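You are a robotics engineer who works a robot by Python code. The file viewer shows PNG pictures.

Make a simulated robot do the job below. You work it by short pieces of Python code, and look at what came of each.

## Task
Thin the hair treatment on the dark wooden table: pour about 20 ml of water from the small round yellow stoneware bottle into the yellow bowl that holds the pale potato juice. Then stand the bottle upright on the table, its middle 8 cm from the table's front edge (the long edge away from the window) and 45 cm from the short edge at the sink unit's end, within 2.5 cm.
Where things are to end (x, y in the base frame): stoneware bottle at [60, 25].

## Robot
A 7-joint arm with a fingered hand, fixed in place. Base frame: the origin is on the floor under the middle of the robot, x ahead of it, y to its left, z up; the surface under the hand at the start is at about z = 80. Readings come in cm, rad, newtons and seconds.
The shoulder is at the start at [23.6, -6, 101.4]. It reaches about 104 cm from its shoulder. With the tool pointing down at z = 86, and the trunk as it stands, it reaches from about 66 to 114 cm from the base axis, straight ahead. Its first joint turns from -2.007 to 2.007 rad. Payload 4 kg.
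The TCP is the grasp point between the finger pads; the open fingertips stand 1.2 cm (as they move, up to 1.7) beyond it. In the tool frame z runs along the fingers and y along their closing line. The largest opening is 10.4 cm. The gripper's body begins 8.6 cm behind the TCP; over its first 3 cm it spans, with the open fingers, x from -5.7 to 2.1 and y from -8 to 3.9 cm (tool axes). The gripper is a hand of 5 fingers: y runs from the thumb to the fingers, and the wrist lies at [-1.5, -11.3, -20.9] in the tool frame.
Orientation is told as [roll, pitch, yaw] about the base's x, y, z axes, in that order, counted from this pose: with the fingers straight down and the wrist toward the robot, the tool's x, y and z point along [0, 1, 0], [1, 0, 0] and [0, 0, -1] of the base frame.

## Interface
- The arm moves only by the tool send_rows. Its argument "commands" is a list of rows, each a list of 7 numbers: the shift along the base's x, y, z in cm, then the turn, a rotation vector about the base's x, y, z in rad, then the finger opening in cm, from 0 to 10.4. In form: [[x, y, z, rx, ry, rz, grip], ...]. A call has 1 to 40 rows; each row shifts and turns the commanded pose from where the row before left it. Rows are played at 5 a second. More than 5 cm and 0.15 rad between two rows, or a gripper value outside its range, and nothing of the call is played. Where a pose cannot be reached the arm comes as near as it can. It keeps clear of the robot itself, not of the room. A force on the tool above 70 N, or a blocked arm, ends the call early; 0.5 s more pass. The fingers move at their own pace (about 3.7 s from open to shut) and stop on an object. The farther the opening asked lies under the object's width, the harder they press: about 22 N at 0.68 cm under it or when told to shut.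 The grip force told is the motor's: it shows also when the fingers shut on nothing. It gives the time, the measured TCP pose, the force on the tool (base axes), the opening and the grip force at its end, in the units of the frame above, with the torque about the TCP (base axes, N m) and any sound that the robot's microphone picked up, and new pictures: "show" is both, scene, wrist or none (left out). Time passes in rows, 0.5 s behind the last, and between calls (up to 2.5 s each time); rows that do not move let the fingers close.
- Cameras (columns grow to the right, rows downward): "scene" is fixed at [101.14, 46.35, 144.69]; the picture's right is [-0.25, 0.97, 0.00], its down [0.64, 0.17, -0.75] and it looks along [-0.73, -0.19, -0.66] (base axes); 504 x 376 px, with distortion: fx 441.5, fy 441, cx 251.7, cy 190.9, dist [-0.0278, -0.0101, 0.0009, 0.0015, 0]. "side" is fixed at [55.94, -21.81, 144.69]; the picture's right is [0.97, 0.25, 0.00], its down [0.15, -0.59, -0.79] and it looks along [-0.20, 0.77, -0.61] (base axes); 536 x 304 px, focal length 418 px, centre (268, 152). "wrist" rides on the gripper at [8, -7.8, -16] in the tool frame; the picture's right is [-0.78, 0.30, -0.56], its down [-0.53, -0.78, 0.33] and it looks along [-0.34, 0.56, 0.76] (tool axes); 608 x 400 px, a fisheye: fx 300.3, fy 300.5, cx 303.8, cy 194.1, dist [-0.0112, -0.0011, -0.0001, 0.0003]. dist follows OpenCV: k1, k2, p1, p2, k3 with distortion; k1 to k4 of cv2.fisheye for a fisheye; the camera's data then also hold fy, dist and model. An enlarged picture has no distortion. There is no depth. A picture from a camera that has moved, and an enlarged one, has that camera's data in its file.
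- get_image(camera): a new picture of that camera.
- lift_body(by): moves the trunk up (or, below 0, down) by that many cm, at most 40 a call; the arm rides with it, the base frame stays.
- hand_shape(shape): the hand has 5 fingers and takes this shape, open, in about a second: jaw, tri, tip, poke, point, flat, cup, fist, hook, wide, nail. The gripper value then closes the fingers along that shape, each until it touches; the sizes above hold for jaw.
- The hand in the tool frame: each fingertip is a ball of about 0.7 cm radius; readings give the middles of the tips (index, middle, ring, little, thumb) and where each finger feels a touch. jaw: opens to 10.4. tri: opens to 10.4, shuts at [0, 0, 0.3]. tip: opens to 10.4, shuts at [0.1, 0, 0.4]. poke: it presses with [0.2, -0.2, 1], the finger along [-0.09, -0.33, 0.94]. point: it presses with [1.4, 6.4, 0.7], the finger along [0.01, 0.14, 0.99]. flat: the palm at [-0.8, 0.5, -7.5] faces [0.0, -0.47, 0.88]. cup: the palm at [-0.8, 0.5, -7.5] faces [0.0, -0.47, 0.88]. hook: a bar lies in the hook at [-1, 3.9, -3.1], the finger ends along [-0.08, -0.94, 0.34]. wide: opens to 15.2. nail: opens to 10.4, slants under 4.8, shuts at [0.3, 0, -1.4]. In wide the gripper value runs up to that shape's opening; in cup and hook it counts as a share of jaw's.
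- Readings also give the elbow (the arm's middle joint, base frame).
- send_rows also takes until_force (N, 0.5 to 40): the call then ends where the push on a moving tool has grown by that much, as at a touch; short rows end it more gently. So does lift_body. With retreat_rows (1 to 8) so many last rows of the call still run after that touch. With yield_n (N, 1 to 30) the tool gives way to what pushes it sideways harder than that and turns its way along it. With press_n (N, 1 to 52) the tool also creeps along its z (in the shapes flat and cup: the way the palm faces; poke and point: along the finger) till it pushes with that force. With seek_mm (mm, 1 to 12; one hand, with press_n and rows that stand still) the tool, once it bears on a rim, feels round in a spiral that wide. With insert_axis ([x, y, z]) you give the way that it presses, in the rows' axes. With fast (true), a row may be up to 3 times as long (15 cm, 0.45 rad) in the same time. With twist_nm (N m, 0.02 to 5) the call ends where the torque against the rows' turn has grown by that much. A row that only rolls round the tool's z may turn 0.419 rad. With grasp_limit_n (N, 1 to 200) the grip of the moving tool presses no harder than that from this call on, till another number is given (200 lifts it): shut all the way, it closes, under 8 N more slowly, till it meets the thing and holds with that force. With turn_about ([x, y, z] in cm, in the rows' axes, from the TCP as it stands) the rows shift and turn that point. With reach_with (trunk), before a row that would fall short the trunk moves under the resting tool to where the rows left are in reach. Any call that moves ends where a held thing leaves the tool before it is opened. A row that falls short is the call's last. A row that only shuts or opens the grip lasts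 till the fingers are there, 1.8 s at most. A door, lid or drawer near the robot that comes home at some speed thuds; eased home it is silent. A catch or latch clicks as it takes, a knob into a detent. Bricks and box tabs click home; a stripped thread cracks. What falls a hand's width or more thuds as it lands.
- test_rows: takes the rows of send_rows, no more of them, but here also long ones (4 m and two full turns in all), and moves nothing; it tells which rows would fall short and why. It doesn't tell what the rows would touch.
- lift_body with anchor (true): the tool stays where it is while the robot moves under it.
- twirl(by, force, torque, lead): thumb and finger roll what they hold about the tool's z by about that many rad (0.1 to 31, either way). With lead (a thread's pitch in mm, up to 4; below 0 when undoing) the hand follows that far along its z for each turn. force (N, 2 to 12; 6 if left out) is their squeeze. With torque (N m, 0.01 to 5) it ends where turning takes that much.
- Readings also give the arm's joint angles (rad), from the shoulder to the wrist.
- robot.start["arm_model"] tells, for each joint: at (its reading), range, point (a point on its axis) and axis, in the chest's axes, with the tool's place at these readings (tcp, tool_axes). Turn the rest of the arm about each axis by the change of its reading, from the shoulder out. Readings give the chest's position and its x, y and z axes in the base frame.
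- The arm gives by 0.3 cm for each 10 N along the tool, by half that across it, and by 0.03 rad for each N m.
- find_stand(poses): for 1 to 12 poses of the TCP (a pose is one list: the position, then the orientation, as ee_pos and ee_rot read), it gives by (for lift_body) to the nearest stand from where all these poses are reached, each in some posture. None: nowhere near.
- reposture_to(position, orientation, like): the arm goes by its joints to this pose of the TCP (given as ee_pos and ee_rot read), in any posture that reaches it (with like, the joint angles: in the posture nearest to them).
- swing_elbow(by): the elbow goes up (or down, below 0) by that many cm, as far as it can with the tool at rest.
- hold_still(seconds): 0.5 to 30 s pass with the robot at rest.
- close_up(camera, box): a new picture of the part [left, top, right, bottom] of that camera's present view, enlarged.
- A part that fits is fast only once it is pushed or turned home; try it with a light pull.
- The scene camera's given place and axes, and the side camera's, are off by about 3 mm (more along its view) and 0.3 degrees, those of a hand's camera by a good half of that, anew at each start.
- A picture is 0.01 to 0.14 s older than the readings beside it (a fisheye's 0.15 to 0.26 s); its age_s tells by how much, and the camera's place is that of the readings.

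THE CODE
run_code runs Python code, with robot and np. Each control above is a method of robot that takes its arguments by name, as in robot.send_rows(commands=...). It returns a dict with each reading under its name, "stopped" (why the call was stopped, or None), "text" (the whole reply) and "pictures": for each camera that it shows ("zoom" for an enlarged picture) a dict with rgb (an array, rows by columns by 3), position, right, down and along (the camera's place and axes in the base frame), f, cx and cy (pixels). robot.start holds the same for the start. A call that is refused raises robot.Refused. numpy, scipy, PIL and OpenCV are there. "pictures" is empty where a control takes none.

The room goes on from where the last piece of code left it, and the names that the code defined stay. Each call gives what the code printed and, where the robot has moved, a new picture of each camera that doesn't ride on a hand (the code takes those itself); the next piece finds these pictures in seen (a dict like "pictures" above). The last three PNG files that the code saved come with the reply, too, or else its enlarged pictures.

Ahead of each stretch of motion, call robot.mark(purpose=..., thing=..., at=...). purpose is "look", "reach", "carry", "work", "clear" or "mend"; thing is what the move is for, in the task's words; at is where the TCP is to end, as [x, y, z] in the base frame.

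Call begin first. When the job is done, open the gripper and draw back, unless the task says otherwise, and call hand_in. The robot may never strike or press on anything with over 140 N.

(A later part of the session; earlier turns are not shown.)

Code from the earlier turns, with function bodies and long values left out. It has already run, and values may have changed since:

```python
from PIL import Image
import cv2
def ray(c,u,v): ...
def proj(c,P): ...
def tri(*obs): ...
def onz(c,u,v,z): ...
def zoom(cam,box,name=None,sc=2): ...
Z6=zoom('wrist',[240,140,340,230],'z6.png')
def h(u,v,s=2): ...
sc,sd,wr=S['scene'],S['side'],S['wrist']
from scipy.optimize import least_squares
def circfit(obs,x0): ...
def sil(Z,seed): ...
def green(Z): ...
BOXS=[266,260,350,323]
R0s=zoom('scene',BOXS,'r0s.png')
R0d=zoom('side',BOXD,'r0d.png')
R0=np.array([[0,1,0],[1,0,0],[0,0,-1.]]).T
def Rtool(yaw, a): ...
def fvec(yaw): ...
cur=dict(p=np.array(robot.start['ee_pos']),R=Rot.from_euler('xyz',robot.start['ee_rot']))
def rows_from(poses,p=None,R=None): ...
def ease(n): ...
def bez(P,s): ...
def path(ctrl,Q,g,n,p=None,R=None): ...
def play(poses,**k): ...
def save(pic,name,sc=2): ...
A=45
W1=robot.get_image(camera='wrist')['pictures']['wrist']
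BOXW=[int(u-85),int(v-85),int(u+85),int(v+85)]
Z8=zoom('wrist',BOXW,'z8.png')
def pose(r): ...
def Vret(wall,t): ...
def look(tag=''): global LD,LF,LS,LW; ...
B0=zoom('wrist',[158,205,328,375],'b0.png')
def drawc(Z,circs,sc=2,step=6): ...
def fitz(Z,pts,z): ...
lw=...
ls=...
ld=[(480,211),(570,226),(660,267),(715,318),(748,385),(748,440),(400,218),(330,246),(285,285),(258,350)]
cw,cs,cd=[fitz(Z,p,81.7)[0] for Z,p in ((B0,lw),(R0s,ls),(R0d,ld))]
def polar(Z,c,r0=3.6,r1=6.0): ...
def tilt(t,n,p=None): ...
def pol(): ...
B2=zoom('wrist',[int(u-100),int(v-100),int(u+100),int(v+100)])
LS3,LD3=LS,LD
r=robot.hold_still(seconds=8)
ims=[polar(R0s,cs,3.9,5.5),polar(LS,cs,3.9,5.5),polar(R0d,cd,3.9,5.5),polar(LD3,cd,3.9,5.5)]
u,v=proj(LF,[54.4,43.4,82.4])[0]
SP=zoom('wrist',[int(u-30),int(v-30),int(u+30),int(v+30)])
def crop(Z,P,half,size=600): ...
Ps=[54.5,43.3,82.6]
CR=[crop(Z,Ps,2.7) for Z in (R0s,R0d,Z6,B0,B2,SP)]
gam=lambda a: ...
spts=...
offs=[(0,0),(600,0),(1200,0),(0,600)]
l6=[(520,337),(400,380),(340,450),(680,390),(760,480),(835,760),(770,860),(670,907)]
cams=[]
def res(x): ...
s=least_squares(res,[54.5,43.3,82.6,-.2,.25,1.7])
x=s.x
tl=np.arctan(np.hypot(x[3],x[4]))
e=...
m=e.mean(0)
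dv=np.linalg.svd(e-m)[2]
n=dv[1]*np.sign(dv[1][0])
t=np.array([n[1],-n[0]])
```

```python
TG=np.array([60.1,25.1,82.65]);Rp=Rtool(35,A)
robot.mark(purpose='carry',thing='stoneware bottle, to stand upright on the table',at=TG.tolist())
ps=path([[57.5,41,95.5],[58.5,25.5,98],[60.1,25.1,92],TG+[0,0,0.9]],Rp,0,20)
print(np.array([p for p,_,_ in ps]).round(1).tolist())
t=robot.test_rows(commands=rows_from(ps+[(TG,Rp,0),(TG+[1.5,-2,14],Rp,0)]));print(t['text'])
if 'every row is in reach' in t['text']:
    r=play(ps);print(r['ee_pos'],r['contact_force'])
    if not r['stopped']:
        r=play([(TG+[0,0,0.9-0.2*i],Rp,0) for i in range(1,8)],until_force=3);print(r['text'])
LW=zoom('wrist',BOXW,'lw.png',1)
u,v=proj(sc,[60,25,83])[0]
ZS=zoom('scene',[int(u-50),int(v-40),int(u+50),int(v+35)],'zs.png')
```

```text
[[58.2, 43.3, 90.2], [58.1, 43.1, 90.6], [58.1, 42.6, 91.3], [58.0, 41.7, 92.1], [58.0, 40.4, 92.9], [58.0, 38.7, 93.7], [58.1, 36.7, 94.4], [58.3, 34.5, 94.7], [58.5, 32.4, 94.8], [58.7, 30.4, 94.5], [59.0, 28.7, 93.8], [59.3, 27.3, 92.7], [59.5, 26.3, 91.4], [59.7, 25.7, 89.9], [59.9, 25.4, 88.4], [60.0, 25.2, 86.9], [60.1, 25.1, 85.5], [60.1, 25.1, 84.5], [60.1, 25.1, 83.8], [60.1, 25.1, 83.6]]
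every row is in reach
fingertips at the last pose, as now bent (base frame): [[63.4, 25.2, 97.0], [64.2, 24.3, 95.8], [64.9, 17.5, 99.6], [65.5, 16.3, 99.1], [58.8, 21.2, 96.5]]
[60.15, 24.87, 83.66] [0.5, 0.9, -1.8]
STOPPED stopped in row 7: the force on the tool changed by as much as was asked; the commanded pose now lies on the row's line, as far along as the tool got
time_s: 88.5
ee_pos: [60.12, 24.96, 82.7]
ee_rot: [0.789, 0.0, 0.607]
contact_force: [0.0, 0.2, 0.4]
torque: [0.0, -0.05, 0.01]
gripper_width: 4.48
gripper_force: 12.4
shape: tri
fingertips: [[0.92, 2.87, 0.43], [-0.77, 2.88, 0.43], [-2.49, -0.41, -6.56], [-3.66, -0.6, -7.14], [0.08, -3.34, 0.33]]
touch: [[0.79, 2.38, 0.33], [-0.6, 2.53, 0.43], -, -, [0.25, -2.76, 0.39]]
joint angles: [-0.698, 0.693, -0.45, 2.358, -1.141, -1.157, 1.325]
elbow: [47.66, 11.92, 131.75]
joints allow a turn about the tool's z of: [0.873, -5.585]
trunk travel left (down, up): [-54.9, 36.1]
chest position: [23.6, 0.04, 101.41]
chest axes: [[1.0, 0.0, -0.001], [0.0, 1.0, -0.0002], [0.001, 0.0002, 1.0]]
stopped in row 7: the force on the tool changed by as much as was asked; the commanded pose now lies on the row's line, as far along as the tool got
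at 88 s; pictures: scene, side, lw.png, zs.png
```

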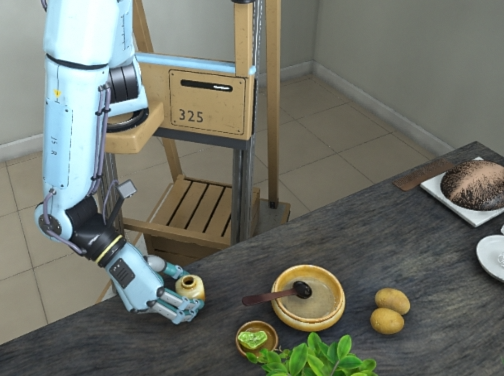

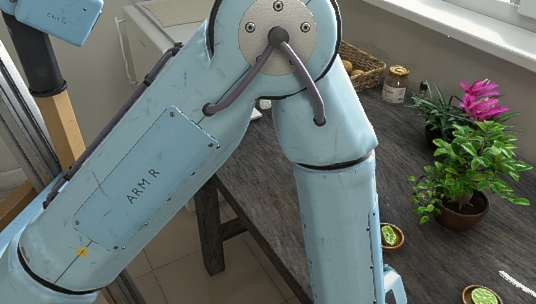

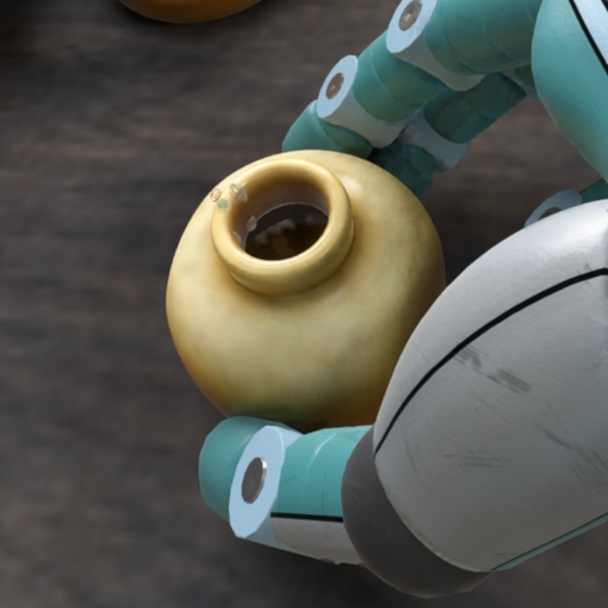

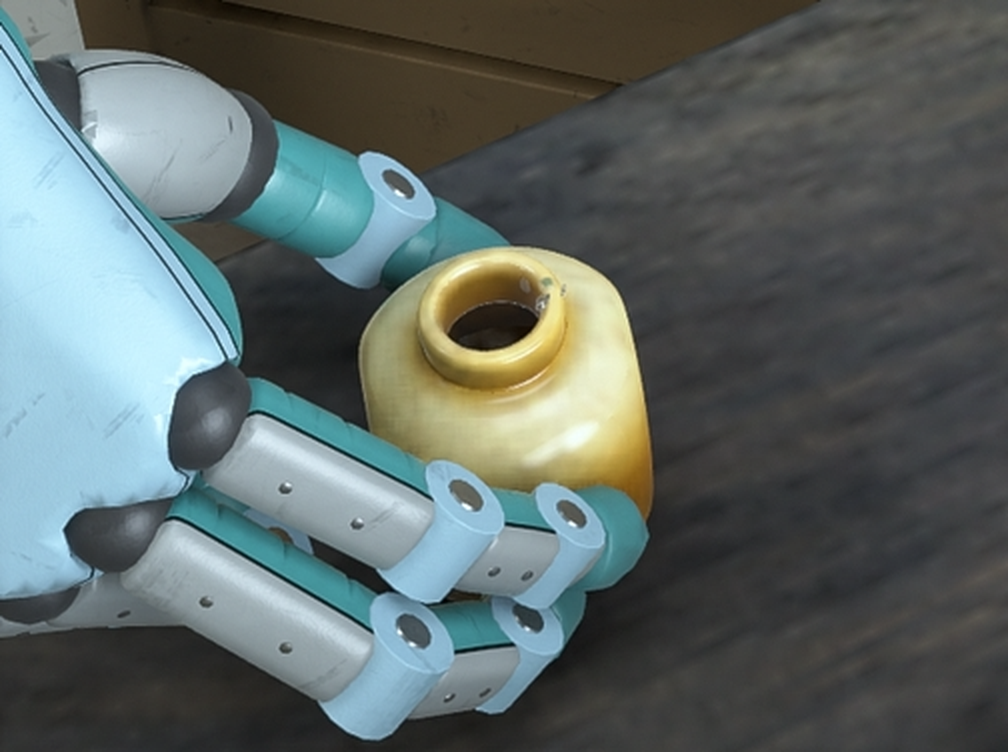

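```python
LS=zoom('scene',BOXS,'ls.png')
Image.fromarray(np.vstack([polar(R0s,cs,3.9,5.5),polar(LS,cs,3.9,5.5)])).resize((1440,640)).save('pol.png')
_=zoom('scene',[220,225,400,360],'around.png')
```

```text
at 88 s; pictures: ls.png, pol.png, around.png
```

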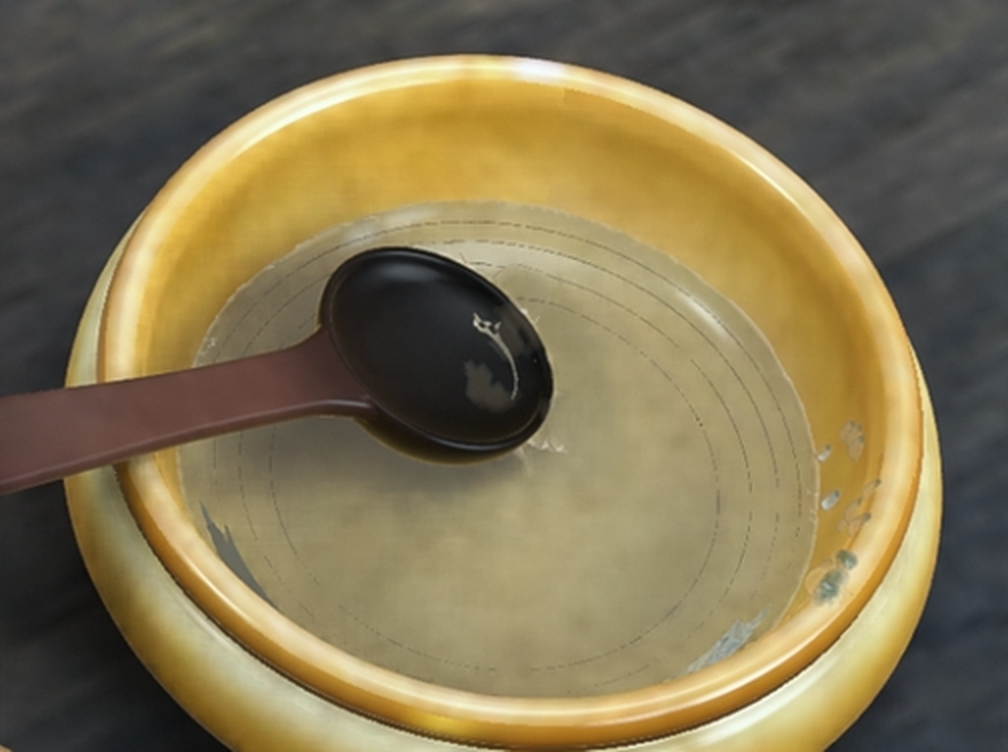

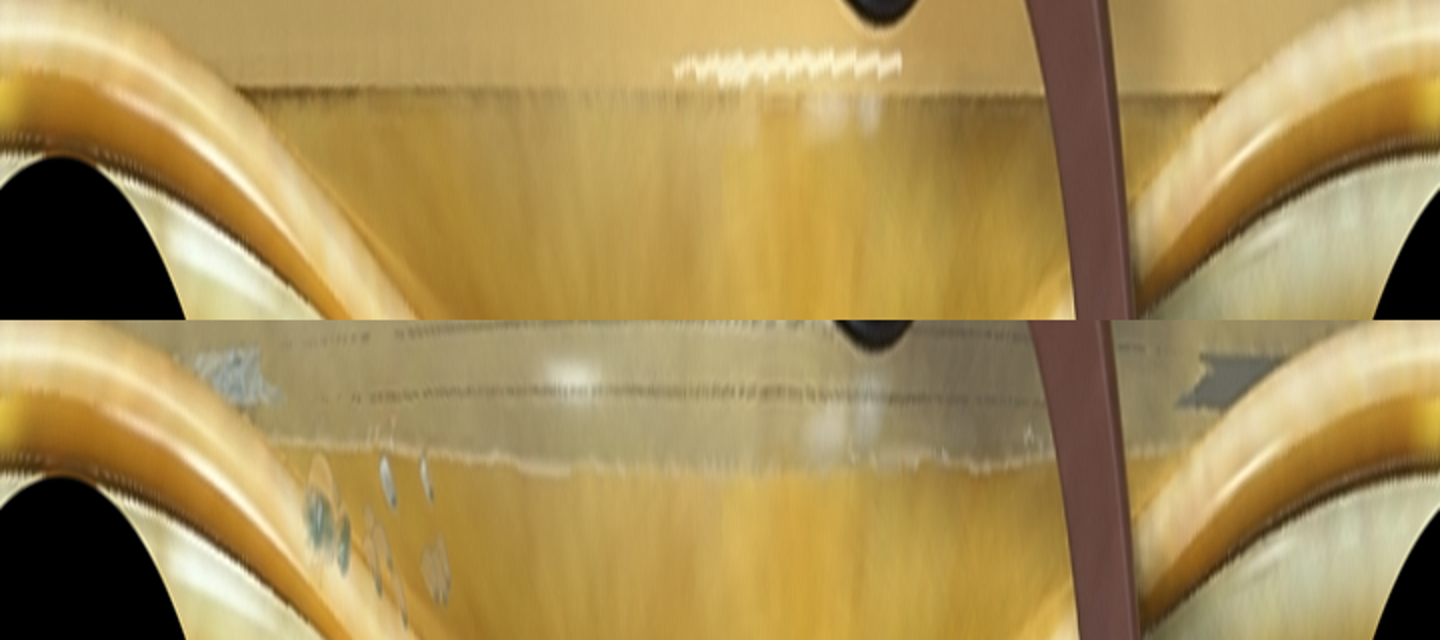

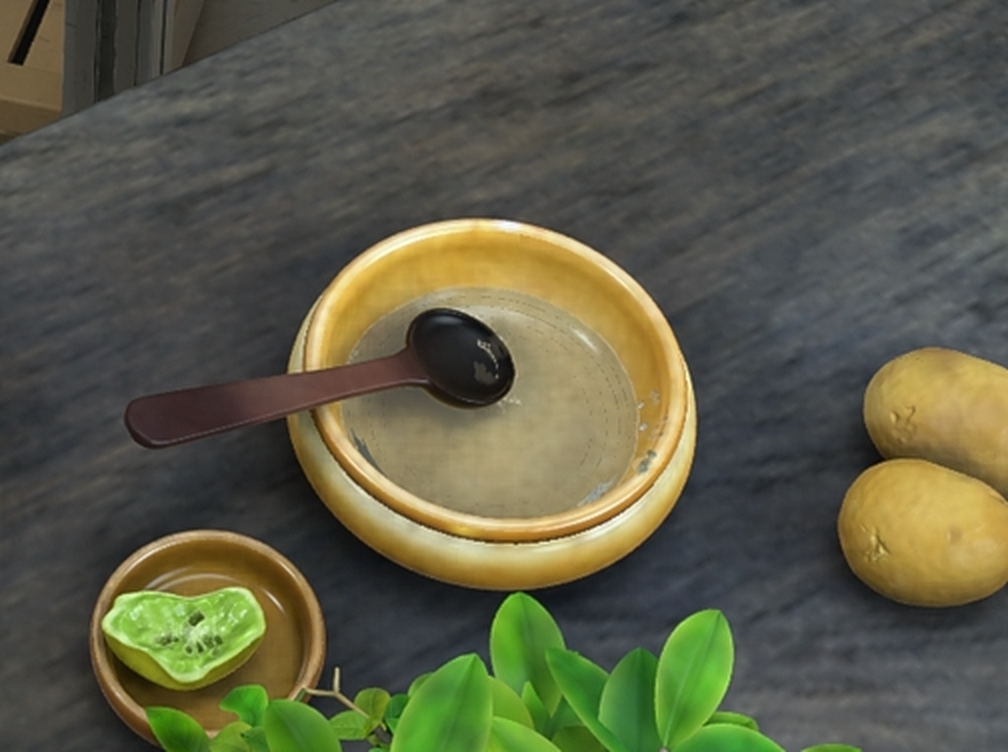

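```python
ztp=(Rp.as_matrix()@R0)[:,2];p0=cur['p'].copy();END=p0-5*ztp+[0,0,12]
robot.mark(purpose='clear',thing='stoneware bottle',at=END.round(1).tolist())
ps=path([p0-4*ztp+[0,0,2],END],cur['R'],10.4,10)
t=robot.test_rows(commands=rows_from(ps));print(t['text'])
r=robot.send_rows(commands=[[0,0,0,0,0,0,8.0]]);print(r['gripper_width'],r.get('touch'))
if 'every row is in reach' in t['text'] and r['gripper_width']>6.8:
    r=play(ps);print(r['text'])
u,v=proj(sc,[60,25,83])[0]
ZS=zoom('scene',[int(u-42),int(v-32),int(u+42),int(v+31)],'zs.png')
LF=robot.get_image(camera='wrist')['pictures']['wrist'];save(LF,'w.png')
```

```text
every row is in reach
fingertips at the last pose, as now bent (base frame): [[63.9, 24.4, 98.6], [64.6, 23.5, 97.4], [65.4, 16.6, 101.1], [66.0, 15.4, 100.6], [59.2, 20.4, 98.1]]
8.3 None
time_s: 92.6
ee_pos: [62.09, 21.9, 98.25]
ee_rot: [0.789, 0.002, 0.604]
contact_force: [-0.4, -0.1, -0.9]
torque: [-0.04, 0.0, 0.04]
gripper_width: 10.32
gripper_force: 0.1
shape: tri
fingertips: [[0.83, 5.46, 0.35], [-0.89, 5.87, 0.35], [-2.47, -0.66, -5.55], [-3.64, -0.88, -6.2], [0.06, -5.84, 0.24]]
joint angles: [-0.712, 0.307, -0.559, 2.293, -1.546, -1.009, 1.759]
elbow: [37.06, 3.03, 140.7]
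joints allow a turn about the tool's z of: [0.698, -5.411]
trunk travel left (down, up): [-54.9, 36.1]
chest position: [23.59, 0.03, 101.41]
chest axes: [[1.0, 0.0, -0.0009], [0.0, 1.0, -0.0001], [0.0009, 0.0001, 1.0]]
at 93 s; pictures: scene, side, zs.png, w.png
```

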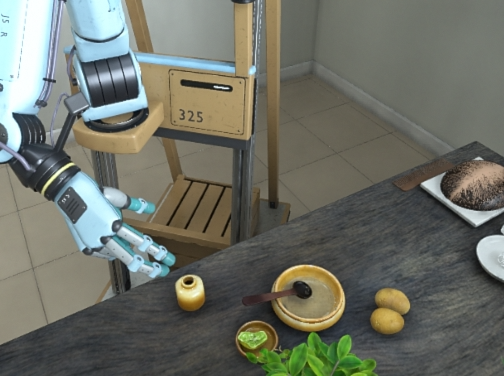

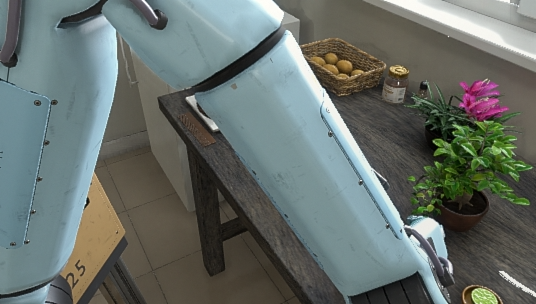

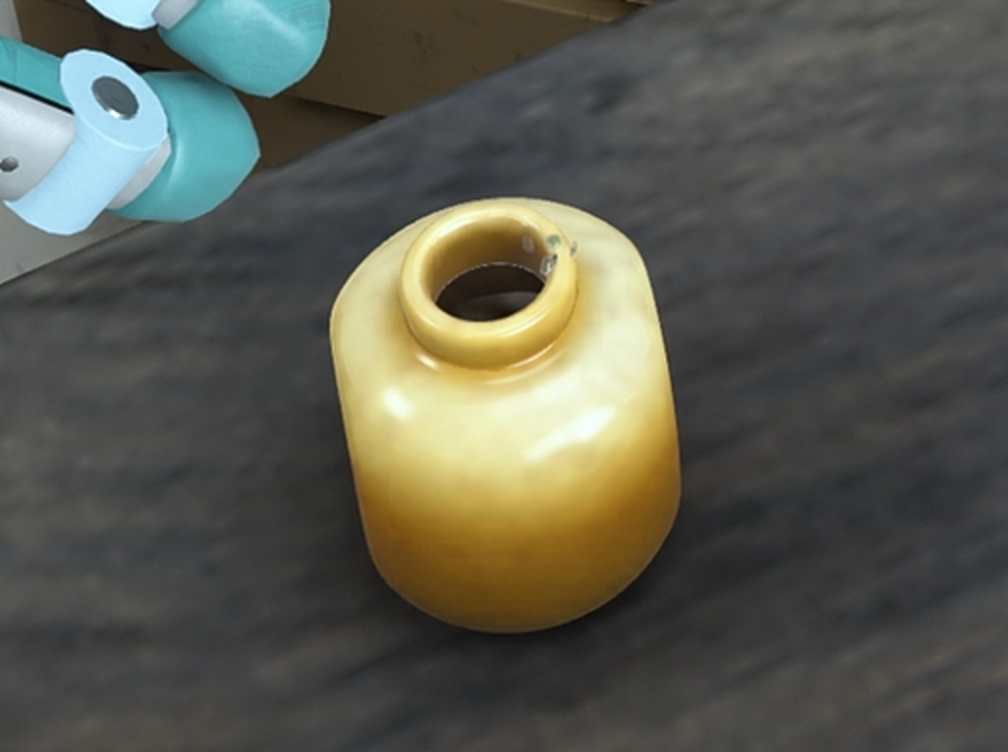

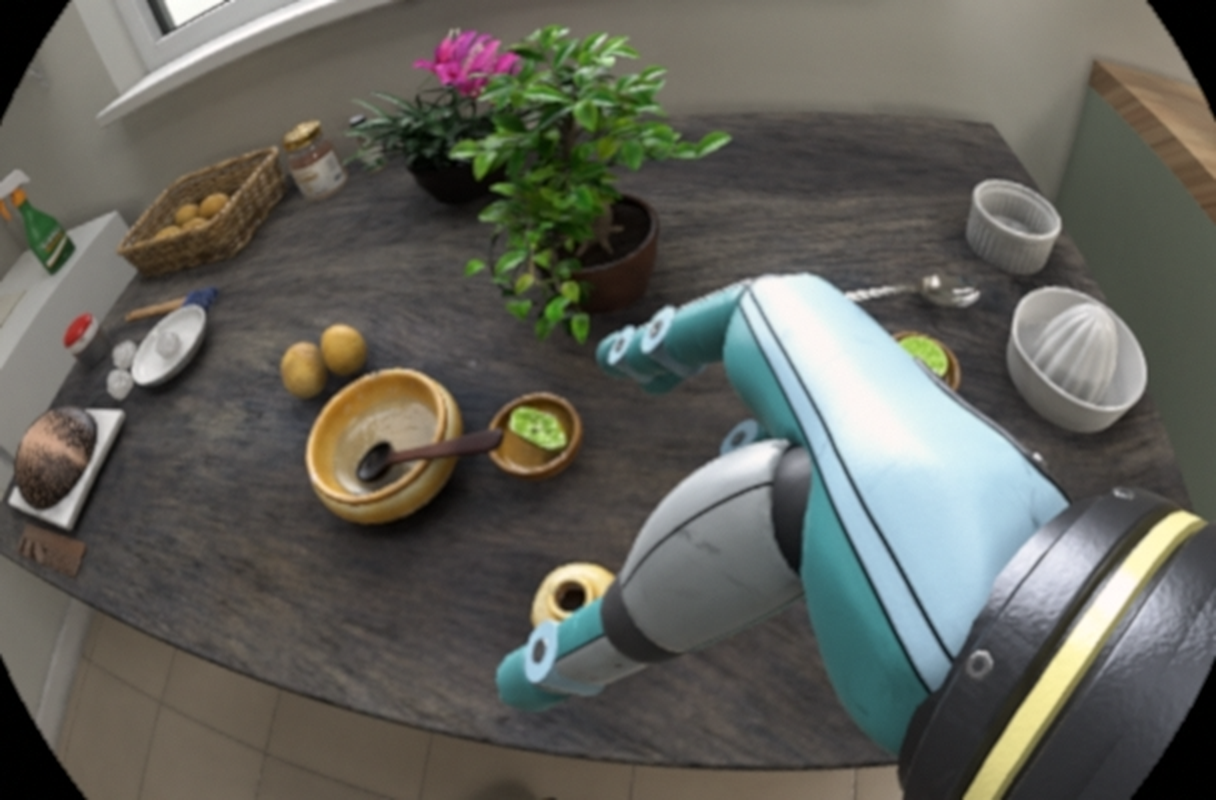

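```python
P,err=tri((ZS,*h(489,270)),(LF,*h(570,597)));print(P,err)
print('front edge',(P[:2]-m)@n)
print('short edge',[round(float((onz(LF,*h(*p),80)[:2]-P[:2])@np.array([n[1],-n[0]])),1) for p in [(992,123),(1085,262),(1175,455)]])
```

```text
[59.95 24.93 85.61] [np.float64(0.11), np.float64(0.11)]
front edge 7.811924613214638
short edge [45.9, 45.9, 46.0]
at 93 s; pictures: none, as the robot has not moved
```

Request:
hand_in()

```text
Handed in.
```

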